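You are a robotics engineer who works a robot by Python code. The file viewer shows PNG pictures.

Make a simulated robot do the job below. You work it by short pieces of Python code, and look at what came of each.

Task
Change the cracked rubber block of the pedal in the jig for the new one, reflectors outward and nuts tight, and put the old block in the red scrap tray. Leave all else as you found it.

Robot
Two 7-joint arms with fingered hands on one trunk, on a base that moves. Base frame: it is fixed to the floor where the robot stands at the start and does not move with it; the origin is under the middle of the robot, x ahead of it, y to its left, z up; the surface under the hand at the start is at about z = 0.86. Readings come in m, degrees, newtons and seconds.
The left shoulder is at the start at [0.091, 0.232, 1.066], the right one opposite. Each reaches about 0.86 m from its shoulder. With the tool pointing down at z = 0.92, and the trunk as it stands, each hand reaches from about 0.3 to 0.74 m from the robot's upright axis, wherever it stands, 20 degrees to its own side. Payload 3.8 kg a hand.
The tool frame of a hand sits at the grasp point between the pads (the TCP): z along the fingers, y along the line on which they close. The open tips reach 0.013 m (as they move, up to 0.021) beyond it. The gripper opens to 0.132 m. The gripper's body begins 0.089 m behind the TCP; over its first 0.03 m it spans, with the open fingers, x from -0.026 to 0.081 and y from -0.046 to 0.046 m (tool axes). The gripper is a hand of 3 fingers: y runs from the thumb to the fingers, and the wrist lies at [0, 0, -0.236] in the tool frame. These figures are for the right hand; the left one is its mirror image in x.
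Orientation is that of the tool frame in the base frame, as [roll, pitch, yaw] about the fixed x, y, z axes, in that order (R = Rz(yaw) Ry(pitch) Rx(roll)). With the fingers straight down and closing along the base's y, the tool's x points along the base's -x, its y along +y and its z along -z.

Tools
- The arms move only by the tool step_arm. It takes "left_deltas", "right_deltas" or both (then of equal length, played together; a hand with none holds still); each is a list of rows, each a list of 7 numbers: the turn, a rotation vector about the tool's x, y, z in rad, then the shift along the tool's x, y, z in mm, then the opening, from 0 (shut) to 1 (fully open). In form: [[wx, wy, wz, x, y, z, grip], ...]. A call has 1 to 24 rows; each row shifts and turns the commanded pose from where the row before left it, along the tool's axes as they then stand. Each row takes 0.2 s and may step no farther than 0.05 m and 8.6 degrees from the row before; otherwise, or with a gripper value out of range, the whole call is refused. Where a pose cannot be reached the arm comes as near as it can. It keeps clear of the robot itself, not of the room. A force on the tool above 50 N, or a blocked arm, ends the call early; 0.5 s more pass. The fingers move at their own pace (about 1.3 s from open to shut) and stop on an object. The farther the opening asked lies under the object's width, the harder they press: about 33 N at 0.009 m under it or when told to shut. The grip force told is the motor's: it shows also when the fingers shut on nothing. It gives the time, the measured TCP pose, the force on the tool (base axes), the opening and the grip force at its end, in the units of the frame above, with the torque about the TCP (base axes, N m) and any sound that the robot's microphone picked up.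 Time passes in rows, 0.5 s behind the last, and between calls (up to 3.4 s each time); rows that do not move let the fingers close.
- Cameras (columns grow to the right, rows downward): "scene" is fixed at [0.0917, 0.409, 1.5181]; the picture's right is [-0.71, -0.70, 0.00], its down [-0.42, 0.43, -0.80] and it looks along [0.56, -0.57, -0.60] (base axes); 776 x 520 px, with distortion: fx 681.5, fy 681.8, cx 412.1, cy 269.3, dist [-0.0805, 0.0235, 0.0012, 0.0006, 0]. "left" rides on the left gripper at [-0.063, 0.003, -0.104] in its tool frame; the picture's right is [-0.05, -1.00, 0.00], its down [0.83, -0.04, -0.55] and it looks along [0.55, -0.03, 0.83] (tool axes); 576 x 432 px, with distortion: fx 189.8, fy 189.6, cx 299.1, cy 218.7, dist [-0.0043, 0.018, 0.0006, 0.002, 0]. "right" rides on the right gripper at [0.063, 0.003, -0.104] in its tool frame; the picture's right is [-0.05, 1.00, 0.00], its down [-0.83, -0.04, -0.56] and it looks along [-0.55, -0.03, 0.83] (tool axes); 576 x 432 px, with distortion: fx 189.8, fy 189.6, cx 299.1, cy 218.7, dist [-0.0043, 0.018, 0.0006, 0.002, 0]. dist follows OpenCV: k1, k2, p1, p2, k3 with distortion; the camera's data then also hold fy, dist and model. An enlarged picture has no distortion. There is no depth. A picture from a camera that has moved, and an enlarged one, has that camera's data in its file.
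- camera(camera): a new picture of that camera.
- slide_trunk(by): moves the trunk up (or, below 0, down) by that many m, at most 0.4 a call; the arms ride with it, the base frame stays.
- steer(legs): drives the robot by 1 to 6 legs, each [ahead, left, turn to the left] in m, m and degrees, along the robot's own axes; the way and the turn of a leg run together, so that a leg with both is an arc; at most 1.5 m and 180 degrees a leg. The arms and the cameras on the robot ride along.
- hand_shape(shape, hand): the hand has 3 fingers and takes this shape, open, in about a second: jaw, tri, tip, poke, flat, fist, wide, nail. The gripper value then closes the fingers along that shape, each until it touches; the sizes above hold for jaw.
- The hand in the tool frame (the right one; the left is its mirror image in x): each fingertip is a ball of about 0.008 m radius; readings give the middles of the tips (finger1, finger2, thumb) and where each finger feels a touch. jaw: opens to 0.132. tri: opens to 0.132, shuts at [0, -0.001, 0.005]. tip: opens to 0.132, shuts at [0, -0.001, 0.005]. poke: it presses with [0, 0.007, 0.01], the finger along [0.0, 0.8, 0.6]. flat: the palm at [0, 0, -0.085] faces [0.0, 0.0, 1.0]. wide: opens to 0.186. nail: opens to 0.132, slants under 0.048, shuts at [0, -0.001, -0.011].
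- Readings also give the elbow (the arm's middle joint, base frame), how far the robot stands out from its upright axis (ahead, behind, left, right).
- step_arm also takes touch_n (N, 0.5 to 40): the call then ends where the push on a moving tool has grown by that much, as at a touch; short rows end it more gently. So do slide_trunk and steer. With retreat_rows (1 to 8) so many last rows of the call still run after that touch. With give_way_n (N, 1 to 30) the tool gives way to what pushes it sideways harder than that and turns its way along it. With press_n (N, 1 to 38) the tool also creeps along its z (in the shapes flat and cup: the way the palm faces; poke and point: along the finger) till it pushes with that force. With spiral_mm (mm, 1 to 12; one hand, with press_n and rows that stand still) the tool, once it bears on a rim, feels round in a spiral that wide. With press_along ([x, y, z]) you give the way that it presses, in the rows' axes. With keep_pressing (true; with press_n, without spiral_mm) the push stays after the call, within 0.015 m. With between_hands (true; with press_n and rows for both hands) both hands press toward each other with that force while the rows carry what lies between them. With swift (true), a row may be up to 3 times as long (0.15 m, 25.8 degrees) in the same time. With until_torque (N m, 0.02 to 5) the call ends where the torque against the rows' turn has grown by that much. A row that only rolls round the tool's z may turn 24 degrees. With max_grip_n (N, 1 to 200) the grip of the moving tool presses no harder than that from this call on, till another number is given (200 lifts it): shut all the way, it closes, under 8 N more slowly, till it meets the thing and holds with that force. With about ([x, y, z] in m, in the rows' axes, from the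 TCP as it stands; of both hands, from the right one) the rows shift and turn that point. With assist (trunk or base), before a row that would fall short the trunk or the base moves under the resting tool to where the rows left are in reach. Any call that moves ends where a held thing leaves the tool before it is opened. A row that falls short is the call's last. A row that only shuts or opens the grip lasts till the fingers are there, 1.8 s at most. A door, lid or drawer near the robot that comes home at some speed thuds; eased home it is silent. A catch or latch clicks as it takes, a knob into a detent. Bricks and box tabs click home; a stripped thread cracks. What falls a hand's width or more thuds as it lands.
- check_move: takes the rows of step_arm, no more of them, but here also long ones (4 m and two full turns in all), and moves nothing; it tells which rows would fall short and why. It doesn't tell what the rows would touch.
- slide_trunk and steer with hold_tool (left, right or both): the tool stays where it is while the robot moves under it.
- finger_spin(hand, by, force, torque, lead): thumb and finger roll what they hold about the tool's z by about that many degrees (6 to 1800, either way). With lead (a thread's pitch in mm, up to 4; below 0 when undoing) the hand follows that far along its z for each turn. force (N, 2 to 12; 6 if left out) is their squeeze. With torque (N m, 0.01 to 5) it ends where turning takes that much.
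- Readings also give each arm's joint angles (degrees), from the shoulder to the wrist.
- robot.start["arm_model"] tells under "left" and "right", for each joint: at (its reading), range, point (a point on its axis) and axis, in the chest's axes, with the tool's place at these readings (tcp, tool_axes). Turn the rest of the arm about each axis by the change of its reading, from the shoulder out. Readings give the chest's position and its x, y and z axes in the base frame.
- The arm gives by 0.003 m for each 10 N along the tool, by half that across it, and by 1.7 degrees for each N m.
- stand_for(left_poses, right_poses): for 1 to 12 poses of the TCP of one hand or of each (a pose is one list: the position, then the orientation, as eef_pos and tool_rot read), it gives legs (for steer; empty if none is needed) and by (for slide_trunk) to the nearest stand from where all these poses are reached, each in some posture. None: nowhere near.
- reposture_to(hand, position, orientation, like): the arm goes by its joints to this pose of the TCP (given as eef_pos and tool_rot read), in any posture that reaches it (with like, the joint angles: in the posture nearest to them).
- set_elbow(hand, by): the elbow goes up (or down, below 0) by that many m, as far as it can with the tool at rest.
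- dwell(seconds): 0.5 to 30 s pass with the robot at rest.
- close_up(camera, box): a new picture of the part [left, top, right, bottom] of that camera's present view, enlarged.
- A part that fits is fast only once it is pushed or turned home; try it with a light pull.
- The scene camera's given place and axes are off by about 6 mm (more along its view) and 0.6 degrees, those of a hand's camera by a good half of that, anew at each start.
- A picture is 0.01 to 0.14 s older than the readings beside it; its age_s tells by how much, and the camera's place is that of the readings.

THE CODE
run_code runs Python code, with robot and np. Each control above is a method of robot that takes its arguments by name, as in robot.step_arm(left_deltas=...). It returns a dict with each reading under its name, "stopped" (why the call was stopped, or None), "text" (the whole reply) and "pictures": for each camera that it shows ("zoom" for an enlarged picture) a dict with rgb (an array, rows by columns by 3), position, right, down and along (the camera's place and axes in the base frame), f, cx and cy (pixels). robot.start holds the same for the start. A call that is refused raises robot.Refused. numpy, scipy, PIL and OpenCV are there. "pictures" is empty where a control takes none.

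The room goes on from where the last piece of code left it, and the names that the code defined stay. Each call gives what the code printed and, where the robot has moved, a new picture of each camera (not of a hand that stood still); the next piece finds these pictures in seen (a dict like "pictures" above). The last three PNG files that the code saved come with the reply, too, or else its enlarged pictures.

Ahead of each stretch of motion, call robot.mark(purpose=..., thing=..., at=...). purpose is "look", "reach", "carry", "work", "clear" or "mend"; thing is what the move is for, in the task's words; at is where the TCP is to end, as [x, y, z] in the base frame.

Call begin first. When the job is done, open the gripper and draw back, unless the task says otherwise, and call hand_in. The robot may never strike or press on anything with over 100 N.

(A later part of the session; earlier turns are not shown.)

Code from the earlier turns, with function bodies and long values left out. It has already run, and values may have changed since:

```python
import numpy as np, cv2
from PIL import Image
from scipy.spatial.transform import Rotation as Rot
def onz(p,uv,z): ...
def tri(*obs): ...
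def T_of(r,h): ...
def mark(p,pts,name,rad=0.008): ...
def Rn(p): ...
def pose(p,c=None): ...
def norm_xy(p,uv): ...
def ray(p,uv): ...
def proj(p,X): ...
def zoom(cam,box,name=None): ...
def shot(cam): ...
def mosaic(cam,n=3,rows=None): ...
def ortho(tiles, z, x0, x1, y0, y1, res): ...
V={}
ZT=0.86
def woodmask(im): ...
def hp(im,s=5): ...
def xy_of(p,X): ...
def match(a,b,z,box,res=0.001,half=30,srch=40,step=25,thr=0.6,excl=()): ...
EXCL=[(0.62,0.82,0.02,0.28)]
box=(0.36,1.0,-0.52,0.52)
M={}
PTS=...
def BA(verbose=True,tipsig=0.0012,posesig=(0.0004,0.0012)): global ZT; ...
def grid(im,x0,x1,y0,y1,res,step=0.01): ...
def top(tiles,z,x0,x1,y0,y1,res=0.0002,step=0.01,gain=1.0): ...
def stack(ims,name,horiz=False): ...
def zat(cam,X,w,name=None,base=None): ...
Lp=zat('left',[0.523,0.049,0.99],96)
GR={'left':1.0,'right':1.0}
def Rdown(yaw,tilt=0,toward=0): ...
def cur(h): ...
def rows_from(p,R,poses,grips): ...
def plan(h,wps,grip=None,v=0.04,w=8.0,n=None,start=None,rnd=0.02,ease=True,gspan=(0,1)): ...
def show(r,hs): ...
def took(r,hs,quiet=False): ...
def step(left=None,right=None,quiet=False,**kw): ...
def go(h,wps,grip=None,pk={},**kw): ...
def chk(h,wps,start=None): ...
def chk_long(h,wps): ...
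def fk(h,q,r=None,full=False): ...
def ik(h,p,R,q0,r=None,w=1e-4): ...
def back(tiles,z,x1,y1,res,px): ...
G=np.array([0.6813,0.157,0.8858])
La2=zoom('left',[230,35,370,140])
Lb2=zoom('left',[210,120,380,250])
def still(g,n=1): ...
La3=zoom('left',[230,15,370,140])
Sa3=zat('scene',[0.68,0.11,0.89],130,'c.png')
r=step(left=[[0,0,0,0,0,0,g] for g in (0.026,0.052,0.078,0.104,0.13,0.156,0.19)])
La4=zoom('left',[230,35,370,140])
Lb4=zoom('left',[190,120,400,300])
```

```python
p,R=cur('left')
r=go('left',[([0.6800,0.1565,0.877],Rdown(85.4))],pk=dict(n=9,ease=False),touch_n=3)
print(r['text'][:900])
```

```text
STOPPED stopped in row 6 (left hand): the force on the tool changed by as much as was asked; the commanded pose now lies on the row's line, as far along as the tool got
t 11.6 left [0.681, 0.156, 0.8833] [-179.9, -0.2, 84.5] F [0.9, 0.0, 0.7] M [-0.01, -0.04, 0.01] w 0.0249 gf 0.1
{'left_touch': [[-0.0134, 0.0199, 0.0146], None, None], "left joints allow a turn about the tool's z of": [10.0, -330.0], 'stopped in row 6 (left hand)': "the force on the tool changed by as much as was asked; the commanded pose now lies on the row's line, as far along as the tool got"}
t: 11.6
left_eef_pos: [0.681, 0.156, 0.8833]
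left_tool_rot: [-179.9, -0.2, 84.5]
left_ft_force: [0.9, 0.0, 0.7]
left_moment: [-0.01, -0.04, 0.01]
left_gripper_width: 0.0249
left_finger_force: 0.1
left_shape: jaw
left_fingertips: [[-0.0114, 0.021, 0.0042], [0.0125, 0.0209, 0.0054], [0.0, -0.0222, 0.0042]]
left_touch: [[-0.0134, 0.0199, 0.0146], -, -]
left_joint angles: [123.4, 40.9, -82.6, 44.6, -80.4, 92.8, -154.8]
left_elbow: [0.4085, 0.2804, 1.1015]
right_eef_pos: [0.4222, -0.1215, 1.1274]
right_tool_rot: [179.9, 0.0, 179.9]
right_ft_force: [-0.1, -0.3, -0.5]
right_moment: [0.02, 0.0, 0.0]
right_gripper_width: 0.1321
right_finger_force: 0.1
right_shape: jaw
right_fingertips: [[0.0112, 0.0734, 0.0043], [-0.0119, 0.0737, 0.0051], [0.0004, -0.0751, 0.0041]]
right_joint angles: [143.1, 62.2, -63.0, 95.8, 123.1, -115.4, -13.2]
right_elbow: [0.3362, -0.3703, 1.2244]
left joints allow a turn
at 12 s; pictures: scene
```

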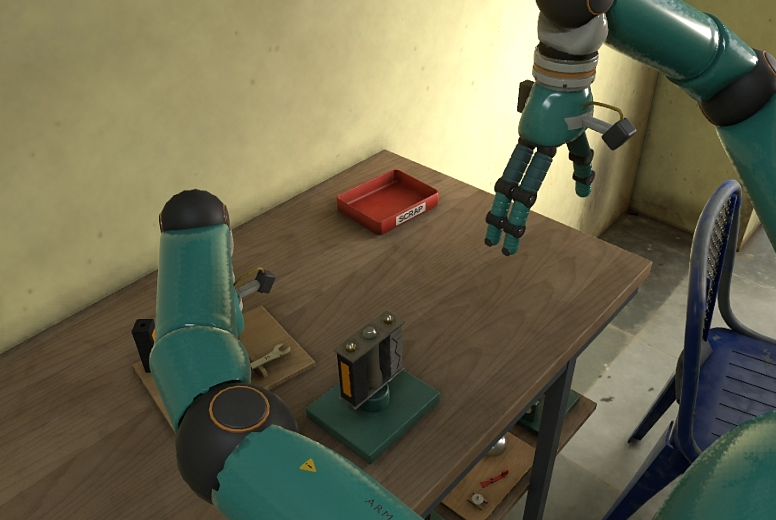

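```python
robot.mark(purpose='reach',thing='spanner',at=[0.680,0.1565,0.888])
rows=plan('left',[([0.6800,0.1565,0.8882],Rdown(85.4))],n=2,ease=False)+still(0.19,1)+still(0.0,2)
r=step(left=rows,max_grip_n=5)
print(r['left_fingertips'])
La4=zoom('left',[230,0,370,120]);Lb4=zoom('left',[190,110,400,300])
stack([top([La4,Lb4],0.8833,0.64,0.72,0.05,0.25)],'a.png')
```

```text
t 13.6 left [0.6802, 0.1564, 0.8881] [-179.6, 0.3, 85.6] F [1.1, 0.3, -0.3] M [-0.01, 0.0, -0.02] w 0.0081 gf 5.0
{'left_mean force': [0.01, 0.0, 0.22], 'left_touch': [[-0.0104, 0.0052, 0.0055], [0.0116, 0.0049, 0.0058], [0.0, -0.0069, 0.007]], 'right_mean force': [-0.04, 0.0, -0.3], "left joints allow a turn about the tool's z of": [10.0, -330.0]}
[[-0.0119, 0.0108, 0.0049], [0.0118, 0.0128, 0.005], [0.0001, -0.0134, 0.0034]]
at 14 s; pictures: scene, left, a.png
```

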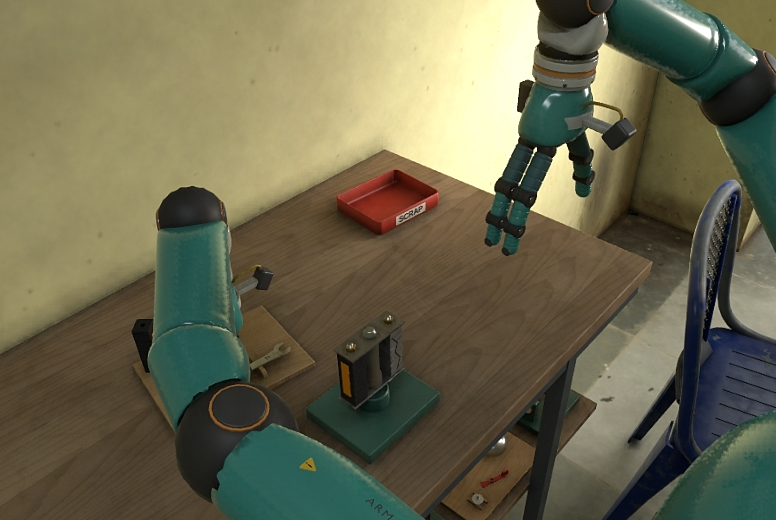

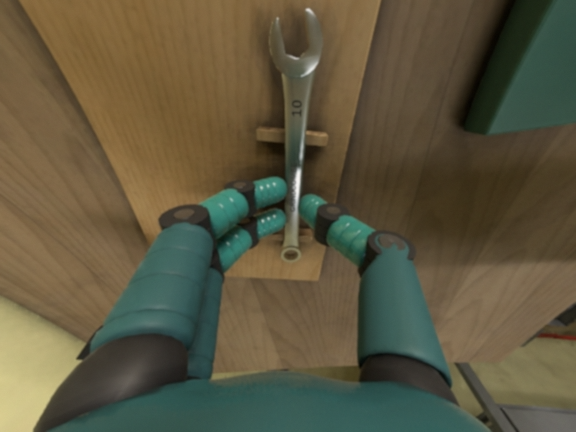

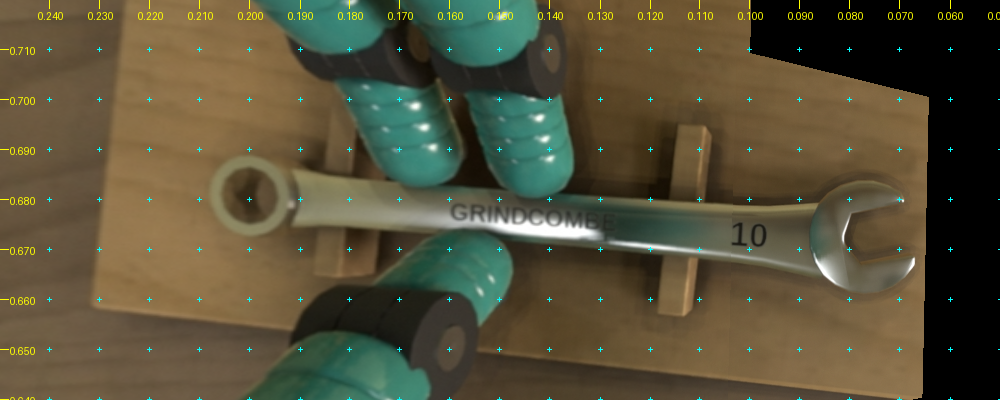

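```python
r=step(left=still(0.0,2),max_grip_n=15)
print(r['left_fingertips'])
La5=zoom('left',[230,0,370,120]);Lb5=zoom('left',[190,110,400,300])
stack([top([La4,Lb4],0.8833,0.64,0.72,0.05,0.25),top([La5,Lb5],0.8833,0.64,0.72,0.05,0.25)],'a.png')
```

```text
t 14.5 left [0.68, 0.1561, 0.891] [-179.6, 0.1, 85.6] F [2.0, 0.4, 6.0] M [0.0, 0.03, 0.0] w 0.0056 gf 14.4
{'left_mean force': [0.33, 0.16, 3.17], 'left_touch': [[-0.0114, 0.0025, 0.0069], [0.0117, 0.0035, 0.0057], [-0.0002, -0.0041, 0.0095]], 'right_mean force': [0.12, 0.21, -0.21], "left joints allow a turn about the tool's z of": [10.0, -330.0]}
[[-0.0118, 0.0076, 0.0038], [0.0124, 0.0079, 0.0037], [0.0005, -0.0064, 0.0009]]
at 14 s; pictures: scene, left, a.png
```

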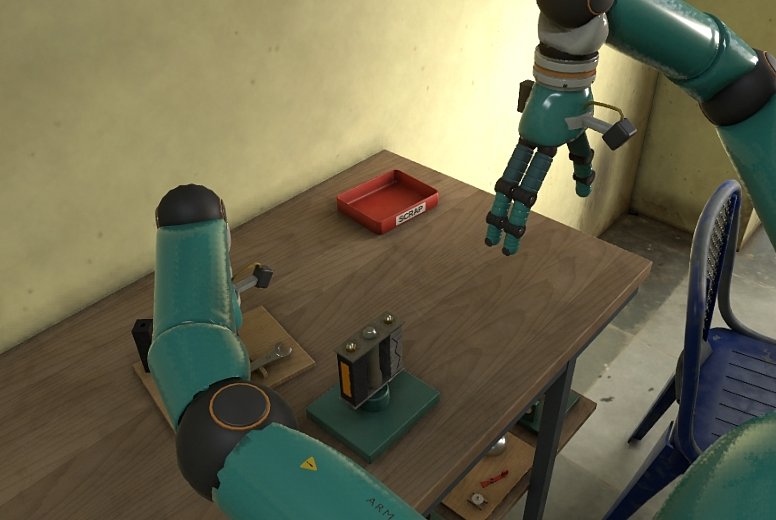

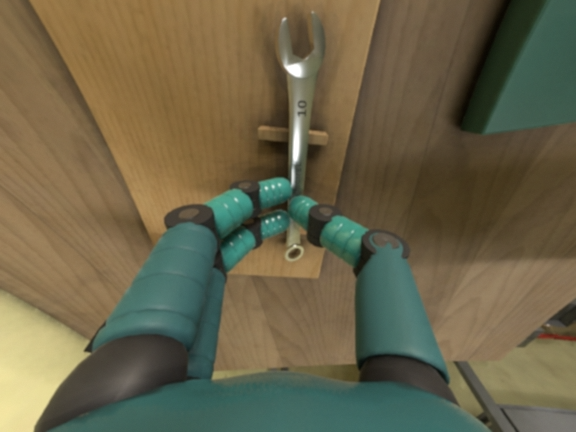

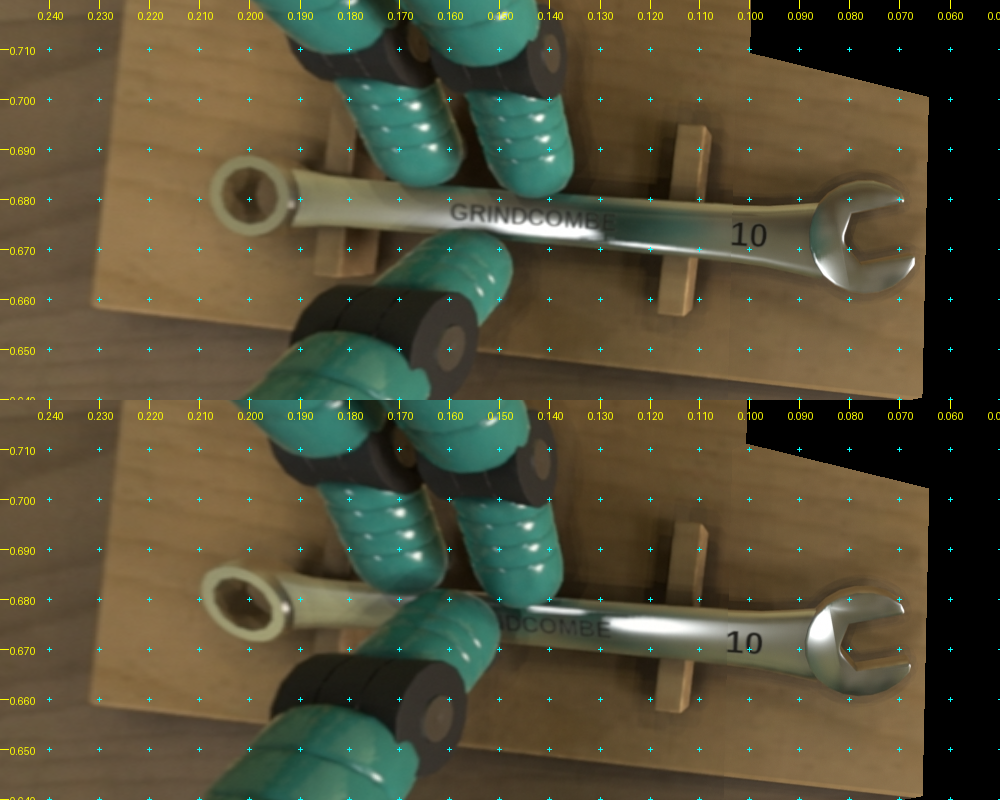

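```python
robot.mark(purpose='mend',thing='spanner',at=[0.679,0.1565,0.8868])
r=step(left=[[0,0,0,0,0,0,g] for g in (0.08,0.13,0.17)],max_grip_n=5)
print(r['left_fingertips'])
La4=zoom('left',[230,0,370,120]);Lb4=zoom('left',[190,110,400,300])
stack([top([La4,Lb4],0.8833,0.64,0.72,0.05,0.25)],'a.png')
rr=robot.camera(camera='left');print(rr.keys())
```

```text
t 16.5 left [0.6798, 0.1561, 0.8909] [-179.5, 0.1, 85.5] F [0.1, 0.2, 0.3] M [0.0, 0.04, 0.0] w 0.0222 gf 0.1
{'left_mean force': [0.23, -0.16, 0.73], 'right_mean force': [0.04, -0.07, 0.03], "left joints allow a turn about the tool's z of": [10.0, -330.0]}
[[-0.012, 0.018, 0.0045], [0.0117, 0.0181, 0.0051], [-0.0002, -0.0188, 0.0039]]
dict_keys(['stopped', 'text', 'taken', 'pictures'])
at 17 s; pictures: scene, left, a.png
```

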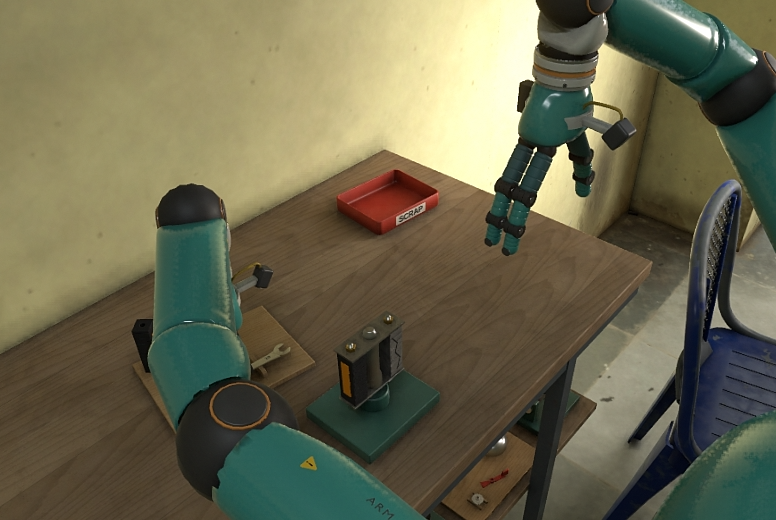

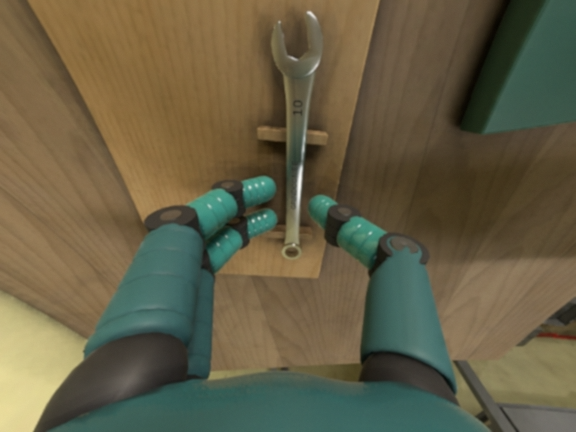

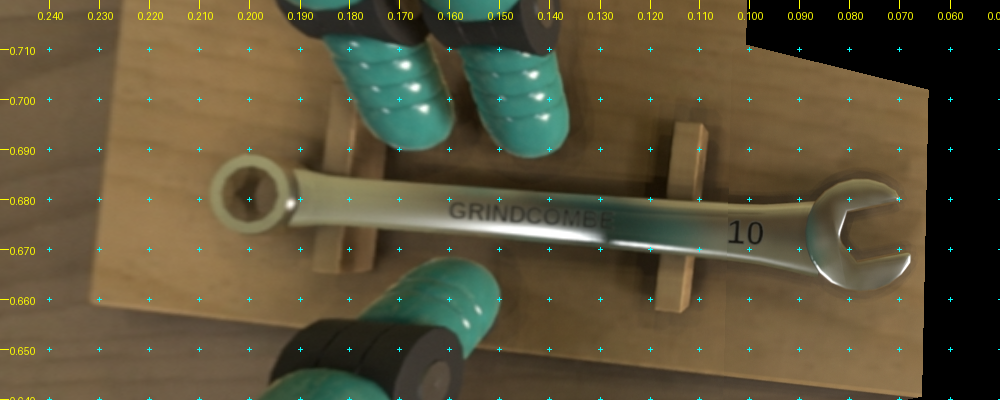

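```python
def Rx(a): return Rot.from_euler('x',a,degrees=True).as_matrix()
def Ry(a): return Rot.from_euler('y',a,degrees=True).as_matrix()
def Rz(a): return Rot.from_euler('z',a,degrees=True).as_matrix()
robot.mark(purpose='reach',thing='spanner',at=[0.678,0.1565,0.8866])
rows=plan('left',[([0.6778,0.1565,0.8866],Rdown(86.3)@Rx(-3))],n=2,ease=False)+still(0.17,1)+still(0.0,2)
r=step(left=rows,max_grip_n=5)
print(r['left_fingertips'])
La4=zoom('left',[230,0,370,120]);Lb4=zoom('left',[190,110,400,300])
stack([top([La4,Lb4],0.8833,0.64,0.72,0.05,0.25)],'a.png')
```

```text
t 18.6 left [0.6783, 0.1581, 0.8835] [176.5, -0.2, 86.5] F [-0.8, 0.0, 0.9] M [-0.02, 0.01, -0.03] w 0.0071 gf 4.5
{'left_mean force': [-0.7, 0.1, 1.35], 'left_touch': [[-0.0121, 0.0053, 0.0051], [0.0114, 0.0045, 0.0052], [0.0004, -0.0092, 0.007]], 'right_mean force': [0.0, -0.05, -0.16], "left joints allow a turn about the tool's z of": [20.0, -320.0]}
[[-0.0108, 0.0114, 0.0041], [0.012, 0.0115, 0.0058], [-0.0004, -0.0136, 0.0042]]
at 19 s; pictures: scene, left, a.png
```

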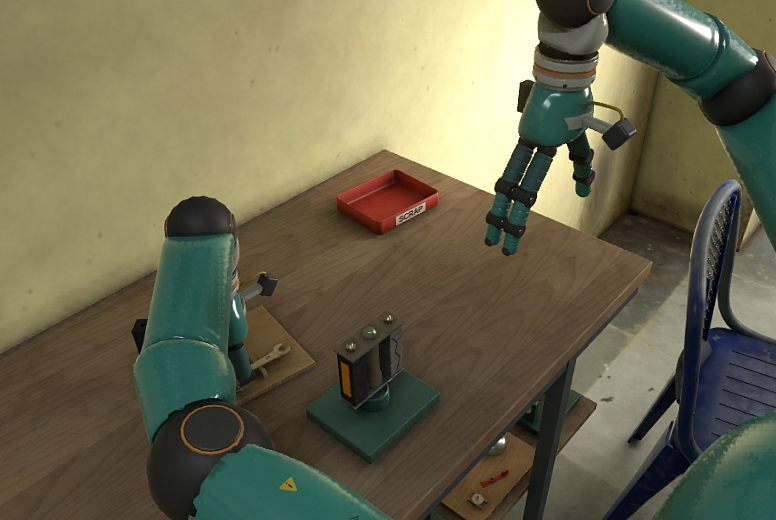

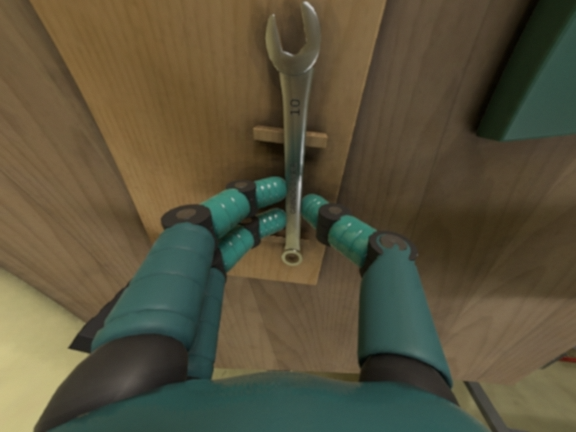

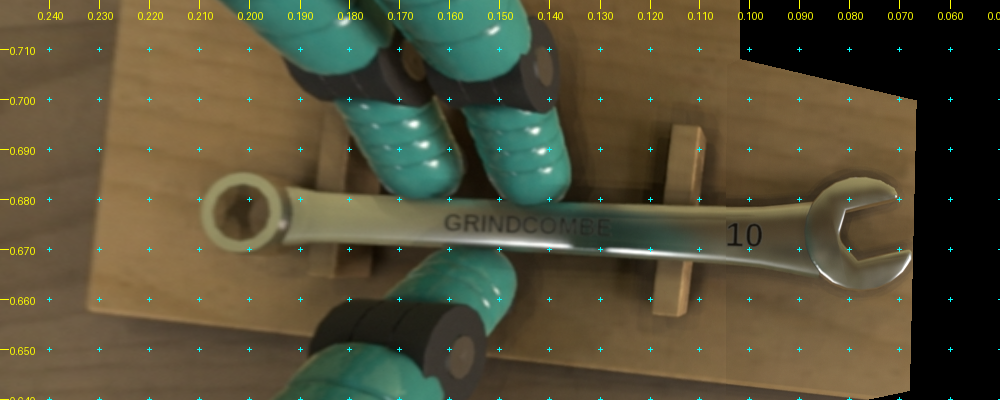

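```python
robot.mark(purpose='mend',thing='spanner',at=[0.6765,0.158,0.8862])
rows=still(0.11,1)+[[0,0,0,0,0,0,0.14]]
GR['left']=0.14
rows+=plan('left',[([0.6768,0.1578,0.8862],Rdown(87)@Rx(-3))],n=2,ease=False)
r=step(left=rows,max_grip_n=5)
print(r['left_fingertips'])
La4=zoom('left',[230,0,370,120]);Lb4=zoom('left',[190,110,400,300])
stack([top([La4,Lb4],0.8833,0.64,0.72,0.05,0.25)],'a.png')
```

```text
t 20.7 left [0.6765, 0.1564, 0.8865] [176.8, 0.2, 87.0] F [1.0, -0.2, -0.2] M [-0.03, -0.07, 0.02] w 0.0177 gf 0.1
{"left joints allow a turn about the tool's z of": [20.0, -320.0]}
[[-0.012, 0.0165, 0.0054], [0.0119, 0.0171, 0.0052], [0.0004, -0.0187, 0.0041]]
at 21 s; pictures: scene, left, a.png
```

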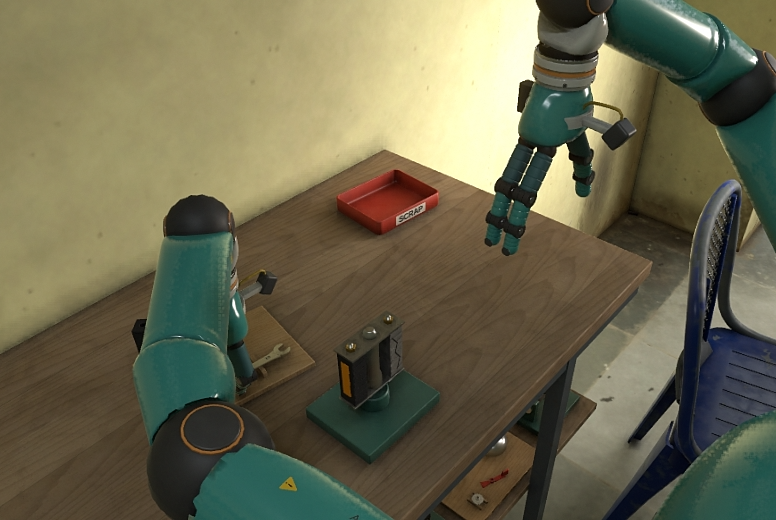

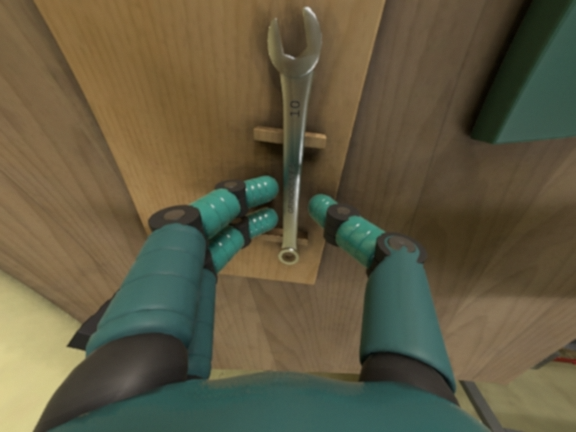

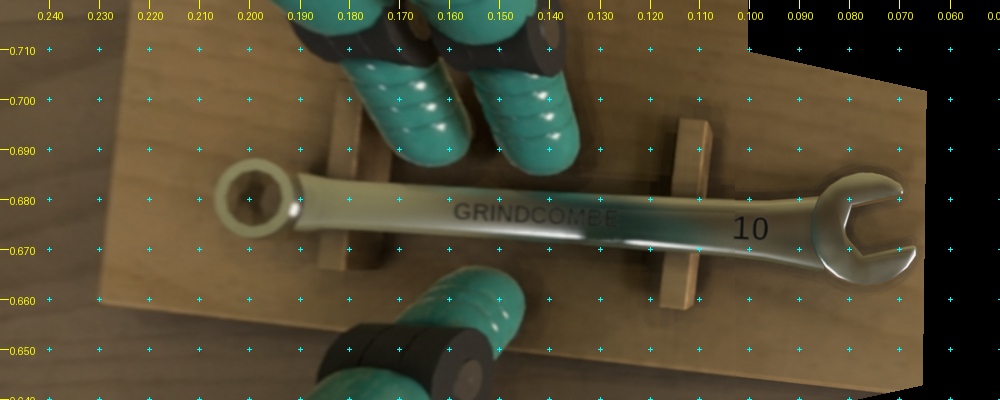

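```python
robot.mark(purpose='reach',thing='spanner',at=[0.6765,0.1565,0.8865])
def spview():
    a=zoom('left',[230,0,370,120]);b=zoom('left',[190,110,400,300]);return top([a,b],0.8833,0.65,0.71,0.05,0.25)
r=step(left=still(0.0,2),max_grip_n=5);print(r['left_fingertips']);i1=spview()
r=step(left=still(0.0,1),max_grip_n=10);print(r['left_fingertips']);i2=spview()
stack([i1,i2],'a.png')
```

```text
t 21.9 left [0.6766, 0.1565, 0.8864] [176.8, 0.2, 87.0] F [-0.8, -0.2, 0.2] M [0.0, -0.02, -0.03] w 0.0072 gf 5.1
{'left_mean force': [0.07, 0.01, 0.11], 'left_touch': [[-0.0119, 0.0052, 0.0048], [0.0111, 0.0052, 0.0045], [0.0002, -0.0054, 0.005]], 'right_mean force': [-0.34, 0.25, 0.03], "left joints allow a turn about the tool's z of": [20.0, -320.0]}
[[-0.0117, 0.0118, 0.0048], [0.0128, 0.0102, 0.0056], [-0.0003, -0.0134, 0.0048]]
t 22.5 left [0.6767, 0.1565, 0.8864] [176.8, 0.2, 87.0] F [1.5, -0.3, -0.4] M [0.02, -0.01, 0.02] w 0.0056 gf 9.8
{'left_mean force': [-0.29, 0.12, 0.02], 'left_touch': [[-0.0119, 0.0059, 0.0047], [0.0109, 0.0061, 0.0044], [-0.0002, -0.0056, 0.0054]], 'right_mean force': [0.14, -0.06, -0.29], "left joints allow a turn about the tool's z of": [20.0, -320.0]}
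[[-0.0125, 0.0118, 0.0049], [0.0128, 0.0102, 0.0056], [-0.0001, -0.0121, 0.0037]]
at 23 s; pictures: scene, left, a.png
```

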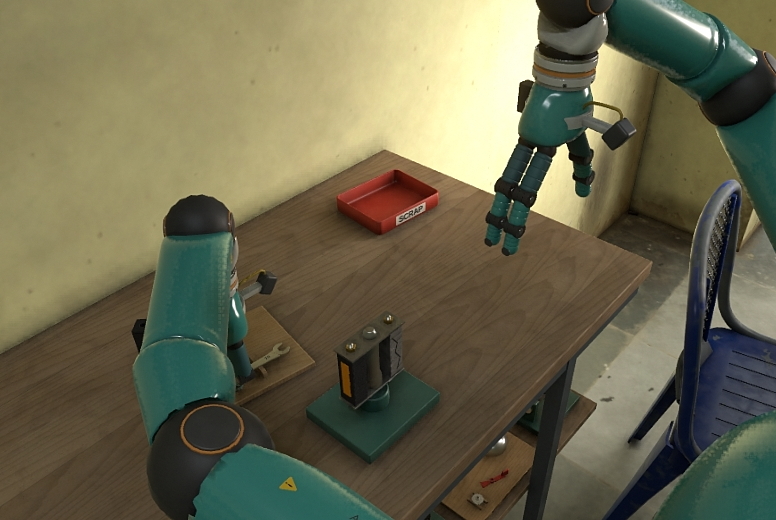

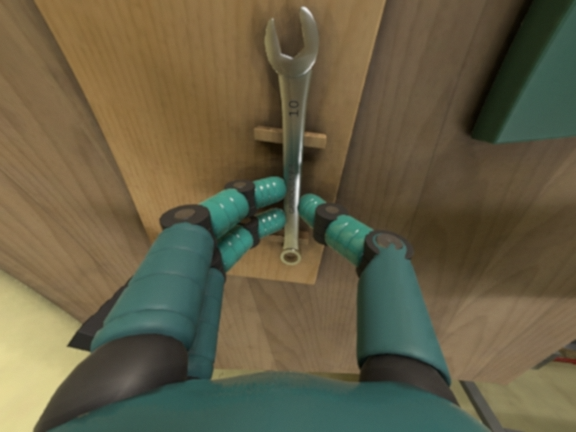

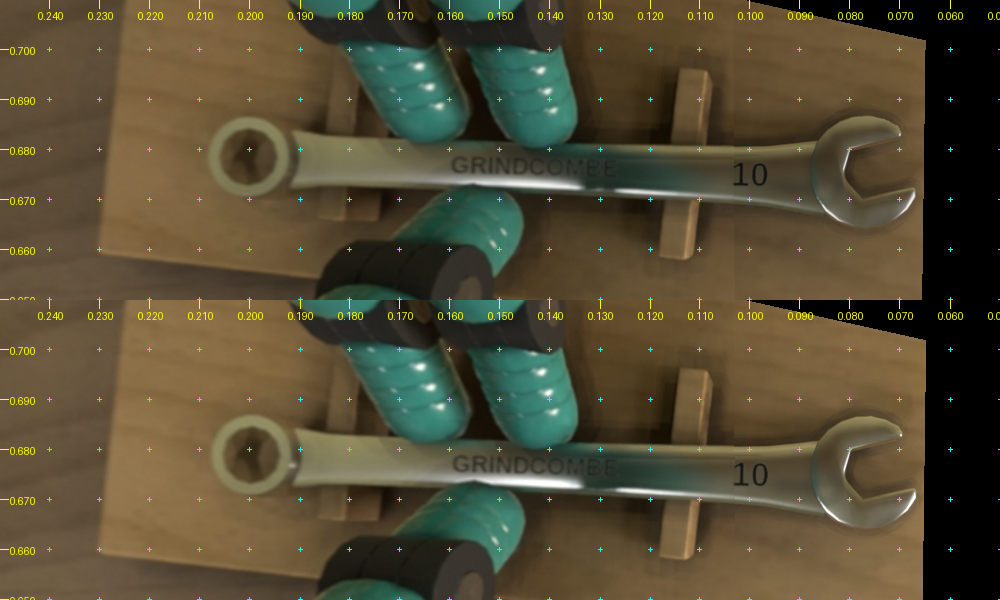

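```python
r=step(left=still(0.0,1),max_grip_n=16);print(r['left_fingertips']);i3=spview()
stack([i1,i2,i3],'a.png')
```

```text
t 23.2 left [0.6767, 0.1565, 0.8865] [176.8, 0.2, 87.0] F [-0.2, -0.3, 0.1] M [0.0, 0.01, 0.01] w 0.0064 gf 15.9
{'left_mean force': [0.02, -0.28, 0.01], 'left_touch': [[-0.0124, 0.0058, 0.0048], [0.0118, 0.0057, 0.0046], [0.0005, -0.0051, 0.0039]], 'right_mean force': [-0.31, -0.05, -0.15], "left joints allow a turn about the tool's z of": [20.0, -320.0]}
[[-0.0125, 0.0118, 0.0049], [0.0126, 0.0105, 0.0047], [-0.0003, -0.0111, 0.0045]]
at 23 s; pictures: scene, a.png
```

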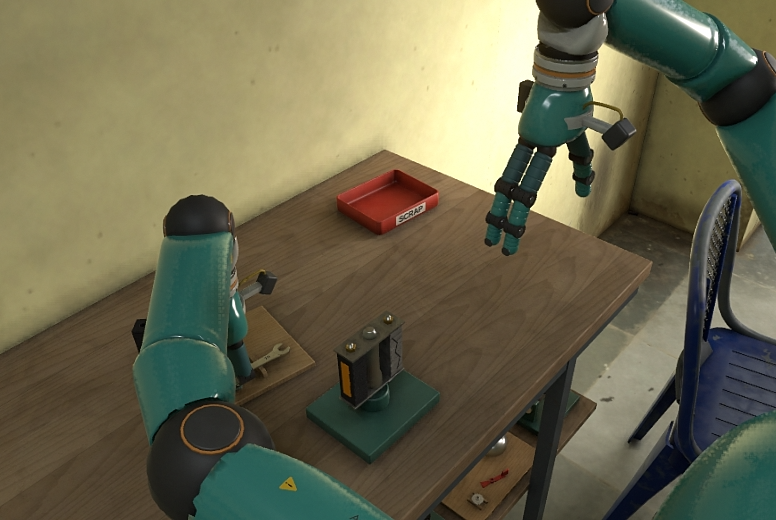

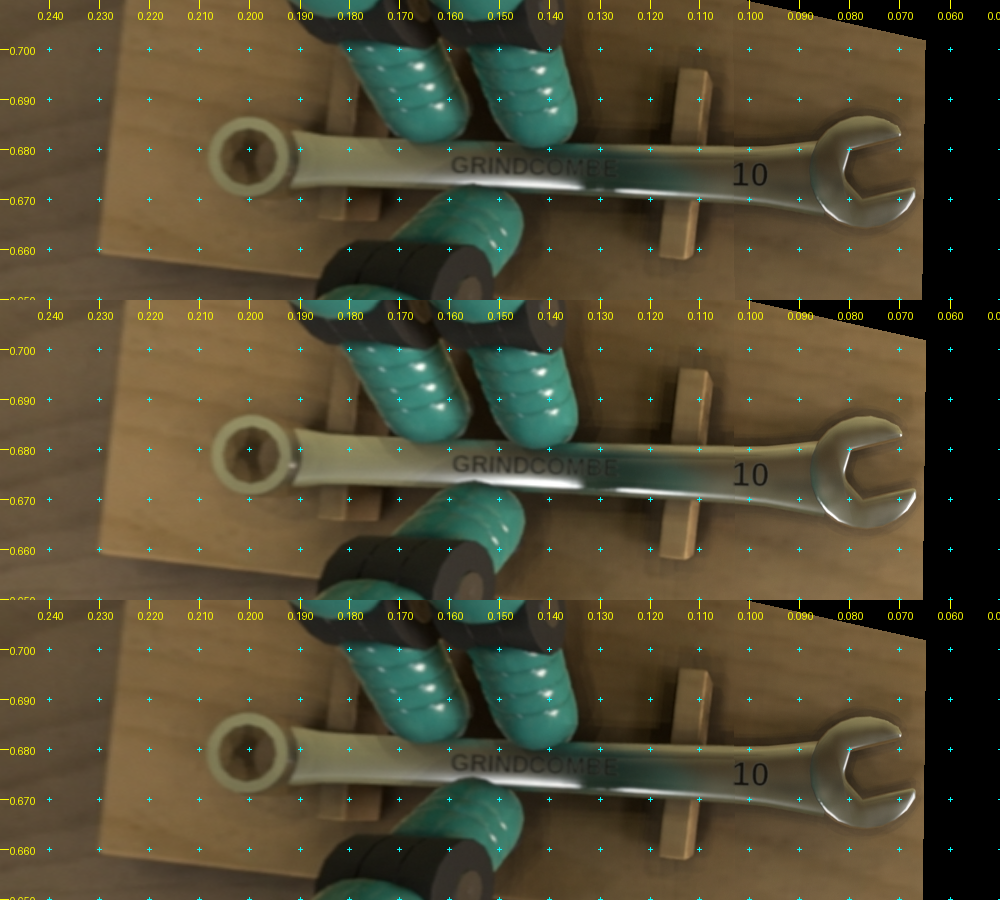

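```python
rG=r
J=zoom('left',[246,0,342,80]);SJ=zat('scene',[0.676,0.078,0.883],130)
stack([top([J],0.8833,0.66,0.69,0.06,0.11,0.00005,0.005),top([SJ],0.8833,0.66,0.69,0.06,0.11,0.00005,0.005)],'a.png')
```

```text
at 23 s; pictures: a.png
```

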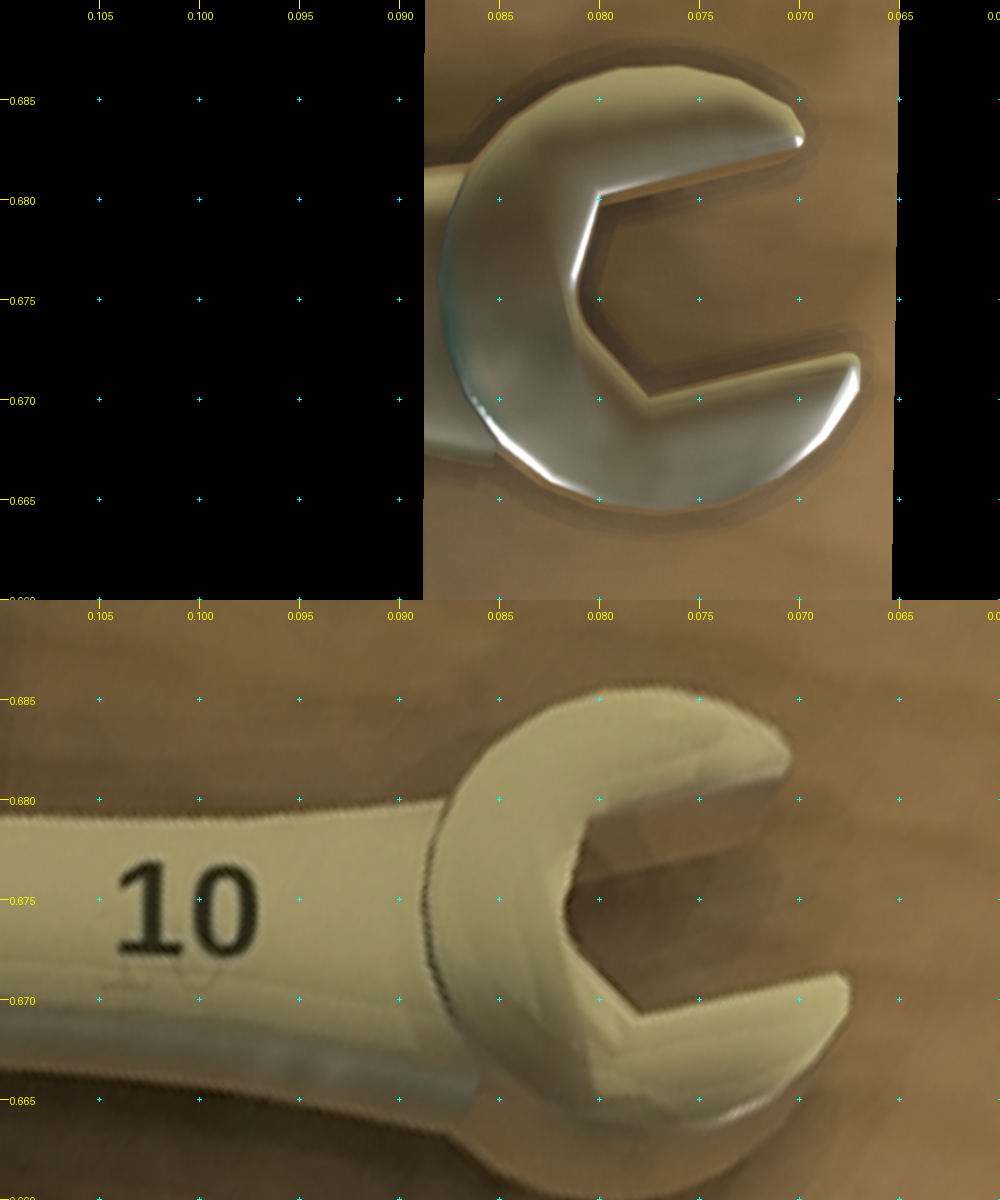

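```python
p,R=T_of(rG,'left')
JC=R.T@(np.array([0.67588,0.07568,0.8813])-p);JD=R.T@np.array([np.cos(np.radians(-76.7)),np.sin(np.radians(-76.7)),0]);JN=R.T@np.array([0,0,1.])
print(JC,JD,JN)
ST=zoom('scene',[325,160,455,247],'a.png')
def pose6(p,R): return [float(v) for v in np.r_[p,Rot.from_matrix(R).as_euler('xyz',degrees=True)]]
NB=np.array([0.785,0.209,0.93]);TR=np.array([0.85,-0.28,0.92]);OB=np.array([0.5253,0.0174,0.975])
for name,h,ps in [('L new vertical','left',[pose6(NB,Rdown(227))]),('L new tilt','left',[pose6(NB,Rdown(227,25,47))]),
  ('L all','left',[pose6(NB,Rdown(227)),pose6(TR,Rdown(274,45,-30)),pose6(OB,Rdown(274)),pose6(OB+[0,0,0.1],Rdown(274))]),
  ('R all','right',[pose6(NB,Rdown(227,30,47)),pose6(TR,Rdown(274,30,0)),pose6(OB,Rdown(274,30,94)),pose6(OB+[0,0,0.1],Rdown(274,30,94))]),
  ('R tray','right',[pose6(TR,Rdown(180,45,0))])]:
    print(name,robot.stand_for(**{h+'_poses':ps})['text'])
```

```text
[-0.0807  0.0031  0.0057] [-0.9598  0.28    0.019 ] [-0.0035  0.0558 -0.9984]
L new vertical legs: [[0.225, 0.0, 0.0]]
by: 0.0
L new tilt legs: [[0.15, 0.0, 0.0]]
by: 0.0
L all legs: [[0.15, -0.075, 0.0], [0.0, 0.0, -30.0]]
by: 0.0
R all legs: [[0.225, 0.075, 0.0]]
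by: 0.0
R tray legs: [[0.15, 0.0, 0.0]]
by: 0.0
at 23 s; pictures: scene, a.png
```

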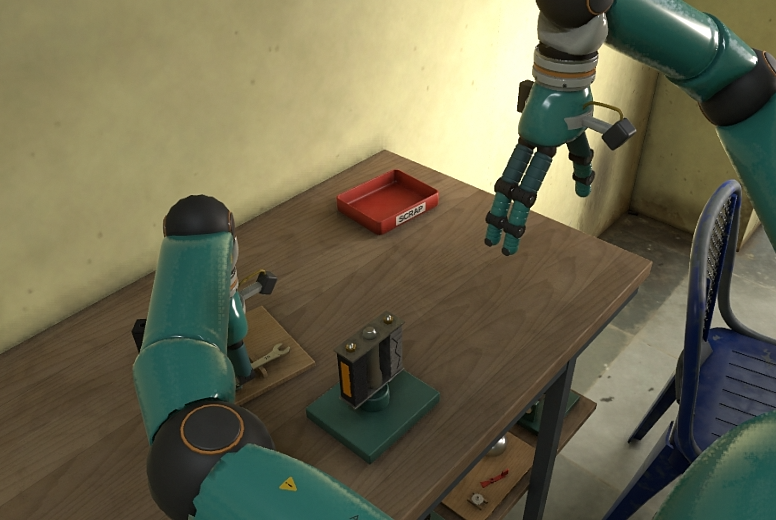

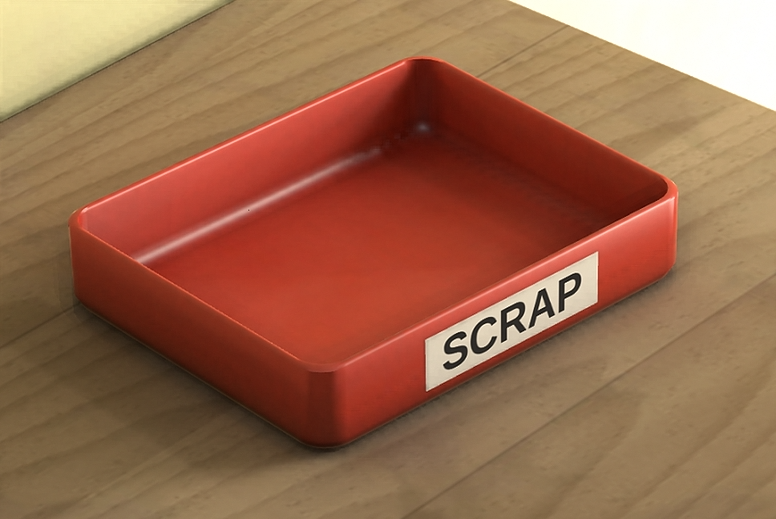

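```python
def unit(v): v=np.array(v,float);return v/np.linalg.norm(v)
def hd(a): return np.array([np.cos(np.radians(a)),np.sin(np.radians(a)),0])
def jaw_pose(X,a):
    n=unit(JN);d=unit(JD-n*(JD@n));A=np.array([d,np.cross(n,d),n]).T;R=Rz(a)@A.T
    return np.array(X)-R@JC,R
NL=np.array([0.5207,0.0798]);NR=np.array([0.5253,0.0174]);ZP=0.9895
aL=11.0
pre=jaw_pose(np.r_[NL,ZP+0.0035+0.008]-0.02*hd(aL),aL);print(pre[0],Rot.from_matrix(pre[1]).as_euler('xyz',degrees=True))
p,R=cur('left')
wps=[(p+[0,0,0.035],R),([0.615,0.19,1.015],Rz(25)@R),([0.46,0.135,1.04],Rz(78)@R),pre]
rl=plan('left',wps,v=0.033,w=7,rnd=0.03);print(len(rl))
rr_=plan('right',[([0.525,-0.17,1.04],Rdown(274))],n=len(rl))
print(robot.check_move(left_deltas=rl,right_deltas=rr_)['text'])
print(np.abs(np.array(rl)).max(0),np.abs(np.array(rr_)).max(0))
```

```text
[0.4203 0.08   1.0062] [176.8   0.2 174.7]
16
every row is in reach
left fingertips at the last pose, as now bent (base frame): [[0.434, 0.09, 1.003], [0.41, 0.092, 1.004], [0.42, 0.069, 1.003]]
right fingertips at the last pose, as now bent (base frame): [[0.452, -0.188, 1.035], [0.451, -0.164, 1.035], [0.6, -0.165, 1.036]]
[ 0.0004  0.0067  0.1199 14.5844 26.9352 29.6953  0.    ] [0.0001 0.0001 0.1113 6.7542 7.6982 5.9234 1.    ]
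at 23 s; pictures: scene
```

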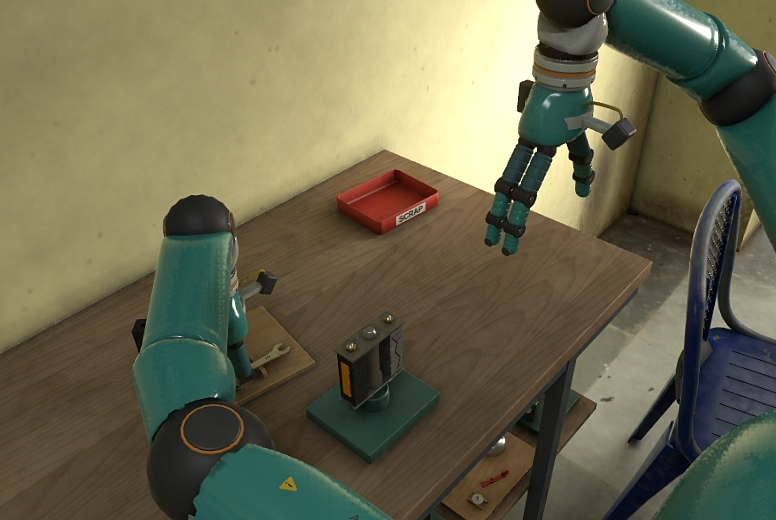

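```python
robot.mark(purpose='carry',thing='spanner to the left nut',at=[float(v) for v in pre[0]])
r=step(left=rl,right=rr_);print(r['left_fingertips'])
r5=r
J1=zoom('left',[236,0,356,90],'a.png')
```

```text
t 26.9 left [0.4212, 0.0803, 1.007] [176.8, -0.2, 174.7] F [-0.5, 0.8, -0.1] M [0.02, 0.02, -0.01] w 0.0062 gf 15.7
t 26.9 right [0.5256, -0.1716, 1.0394] [179.8, -0.2, -86.0] F [1.1, -0.4, -0.2] M [-0.01, -0.01, -0.01] w 0.1321 gf 0.1
{'left_touch': [[-0.0122, 0.0059, 0.0047], [0.0119, 0.006, 0.0047], [0.0005, -0.0044, 0.0037]], "left joints allow a turn about the tool's z of": [160.0, -200.0], "right joints allow a turn about the tool's z of": [310.0, -40.0]}
[[-0.0125, 0.0118, 0.0049], [0.0126, 0.0105, 0.0047], [-0.0003, -0.0111, 0.0045]]
at 27 s; pictures: scene, right, left, a.png
```

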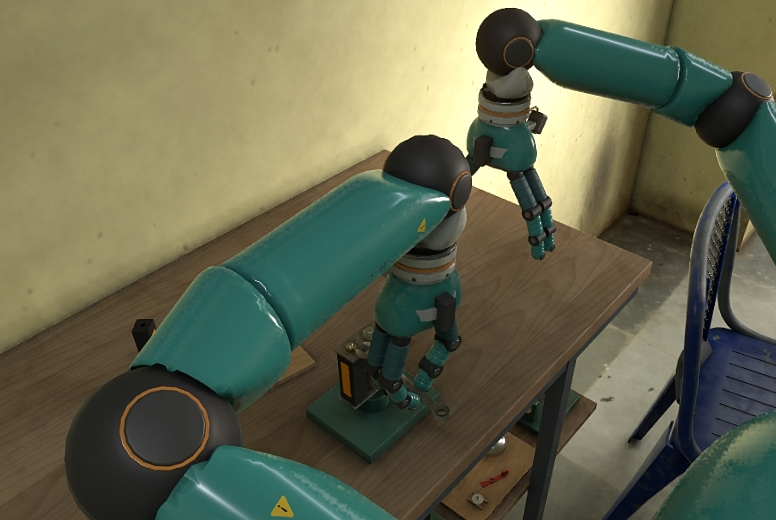

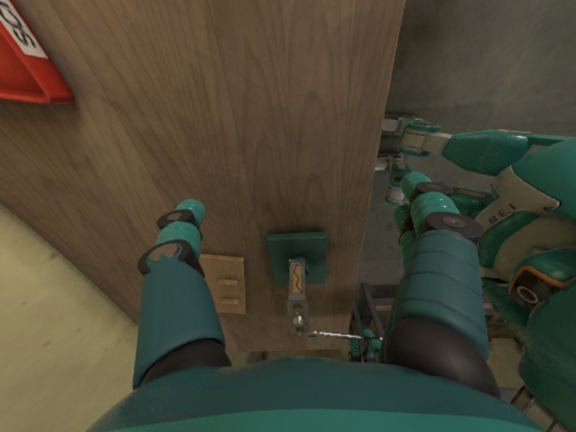

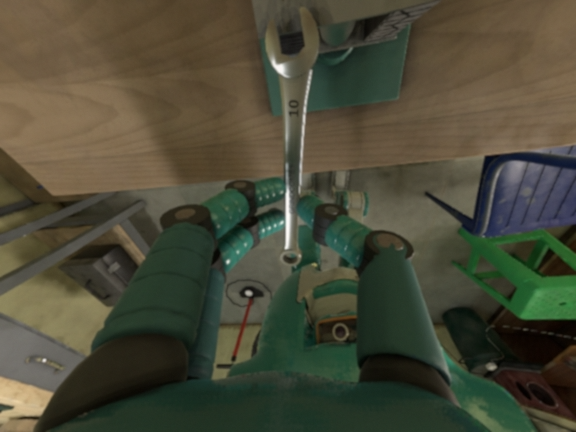

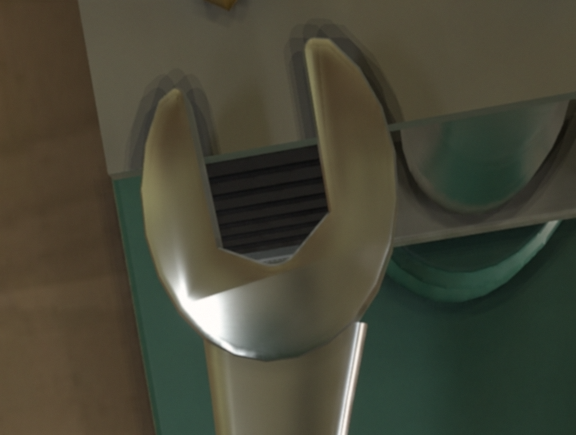

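```python
V['r5']=mosaic('right',3,[0,1]);V['l5']=mosaic('left',3,[0])
for a,b in (('s0','r5'),('r0','r5'),('l0','r5'),('s0','l5'),('l0','l5'),('r0','l5'),('r5','l5')):
    M[a,b]=match(a,b,ZT,box,excl=EXCL,srch=6,thr=0.6,half=22,step=25);d=np.array([m[6]-m[5] for m in M[a,b]]);print(a,b,len(d),np.median(d,0) if len(d) else '',d.std(0) if len(d) else '')
BA()
RS=zoom('right',[270,285,366,357],'a.png');SS=zat('scene',[0.51,0.07,0.995],130,'b.png')
J0=zoom('left',[240,0,336,72])
stack([top([J0],0.9945,0.485,0.53,0.05,0.11,0.00007,0.005,1.5),top([Lp],0.9945,0.505,0.535,0.05,0.11,0.00007,0.005,1.2)],'c.png')
```

```text
s0 r5 140 [-0.0022  0.0004  0.    ] [0.0005 0.001  0.    ]
r0 r5 187 [-0.0018  0.0006  0.    ] [0.0006 0.0008 0.    ]
l0 r5 64 [-0.0024 -0.      0.    ] [0.0003 0.0007 0.    ]
s0 l5 15 [-0.0001 -0.0005  0.    ] [0.0002 0.0012 0.    ]
l0 l5 34 [-0.     -0.0007  0.    ] [0.0002 0.0007 0.    ]
r0 l5 35 [ 0.0003 -0.0002  0.    ] [0.0002 0.0003 0.    ]
r5 l5 13 [ 0.0021 -0.0009  0.    ] [0.0001 0.0005 0.    ]
scene [-0.81 -0.33 -0.25] [ -0.9   2.8 -12.8] sd [0.02 0.09 0.06] [1.2 1.4 1.5]
left [0.07 0.12 0.2 ] [5.4 0.3 0.9] sd [0.06 0.07 0.09] [0.3 1.  1.4]
right [-0.05 -0.06  0.24] [-0.2  0.4 -2.5] sd [0.05 0.08 0.1 ] [0.6 1.  1.5]
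z 0.8600931041086586 0.0017214576323594697 tip [0.0001 0.0013]
match [0.05, 0.06, 0.03, 0.07, 0.04, 0.06, 0.07, 0.04, 0.08, 0.05, 0.08, 0.05, 0.07, 0.05, 0.06, 0.1, 0.07, 0.08, 0.08]
pts {'studL': 0.46, 'studR': 0.09, 'dome': 0.29, 'plNL': 0.23, 'plFL': 0.21, 'plNR': 0.18, 'plFR': 0.09, 'boardNR': 0.34, 'ten': 0.24, 'G': 0.32, 'rest1': 0.58, 'rest2': 0.21, 'tipA': 0.23}
tips [2.2, 1.5, 0.7, 0.7, 0.5, 0.6, 0.5, 0.2, 0.3, 0.3, 1.3, 0.3, 0.7]
pose dev [('scene', 0.0, 0.0), ('left', 0.05, 0.38), ('right', 0.05, 0.93), ('left', 0.04, 0.57), ('left', 0.02, 0.82), ('right', 0.05, 1.23), ('left', 0.02, 0.41)]
at 27 s; pictures: a.png, b.png, c.png
```

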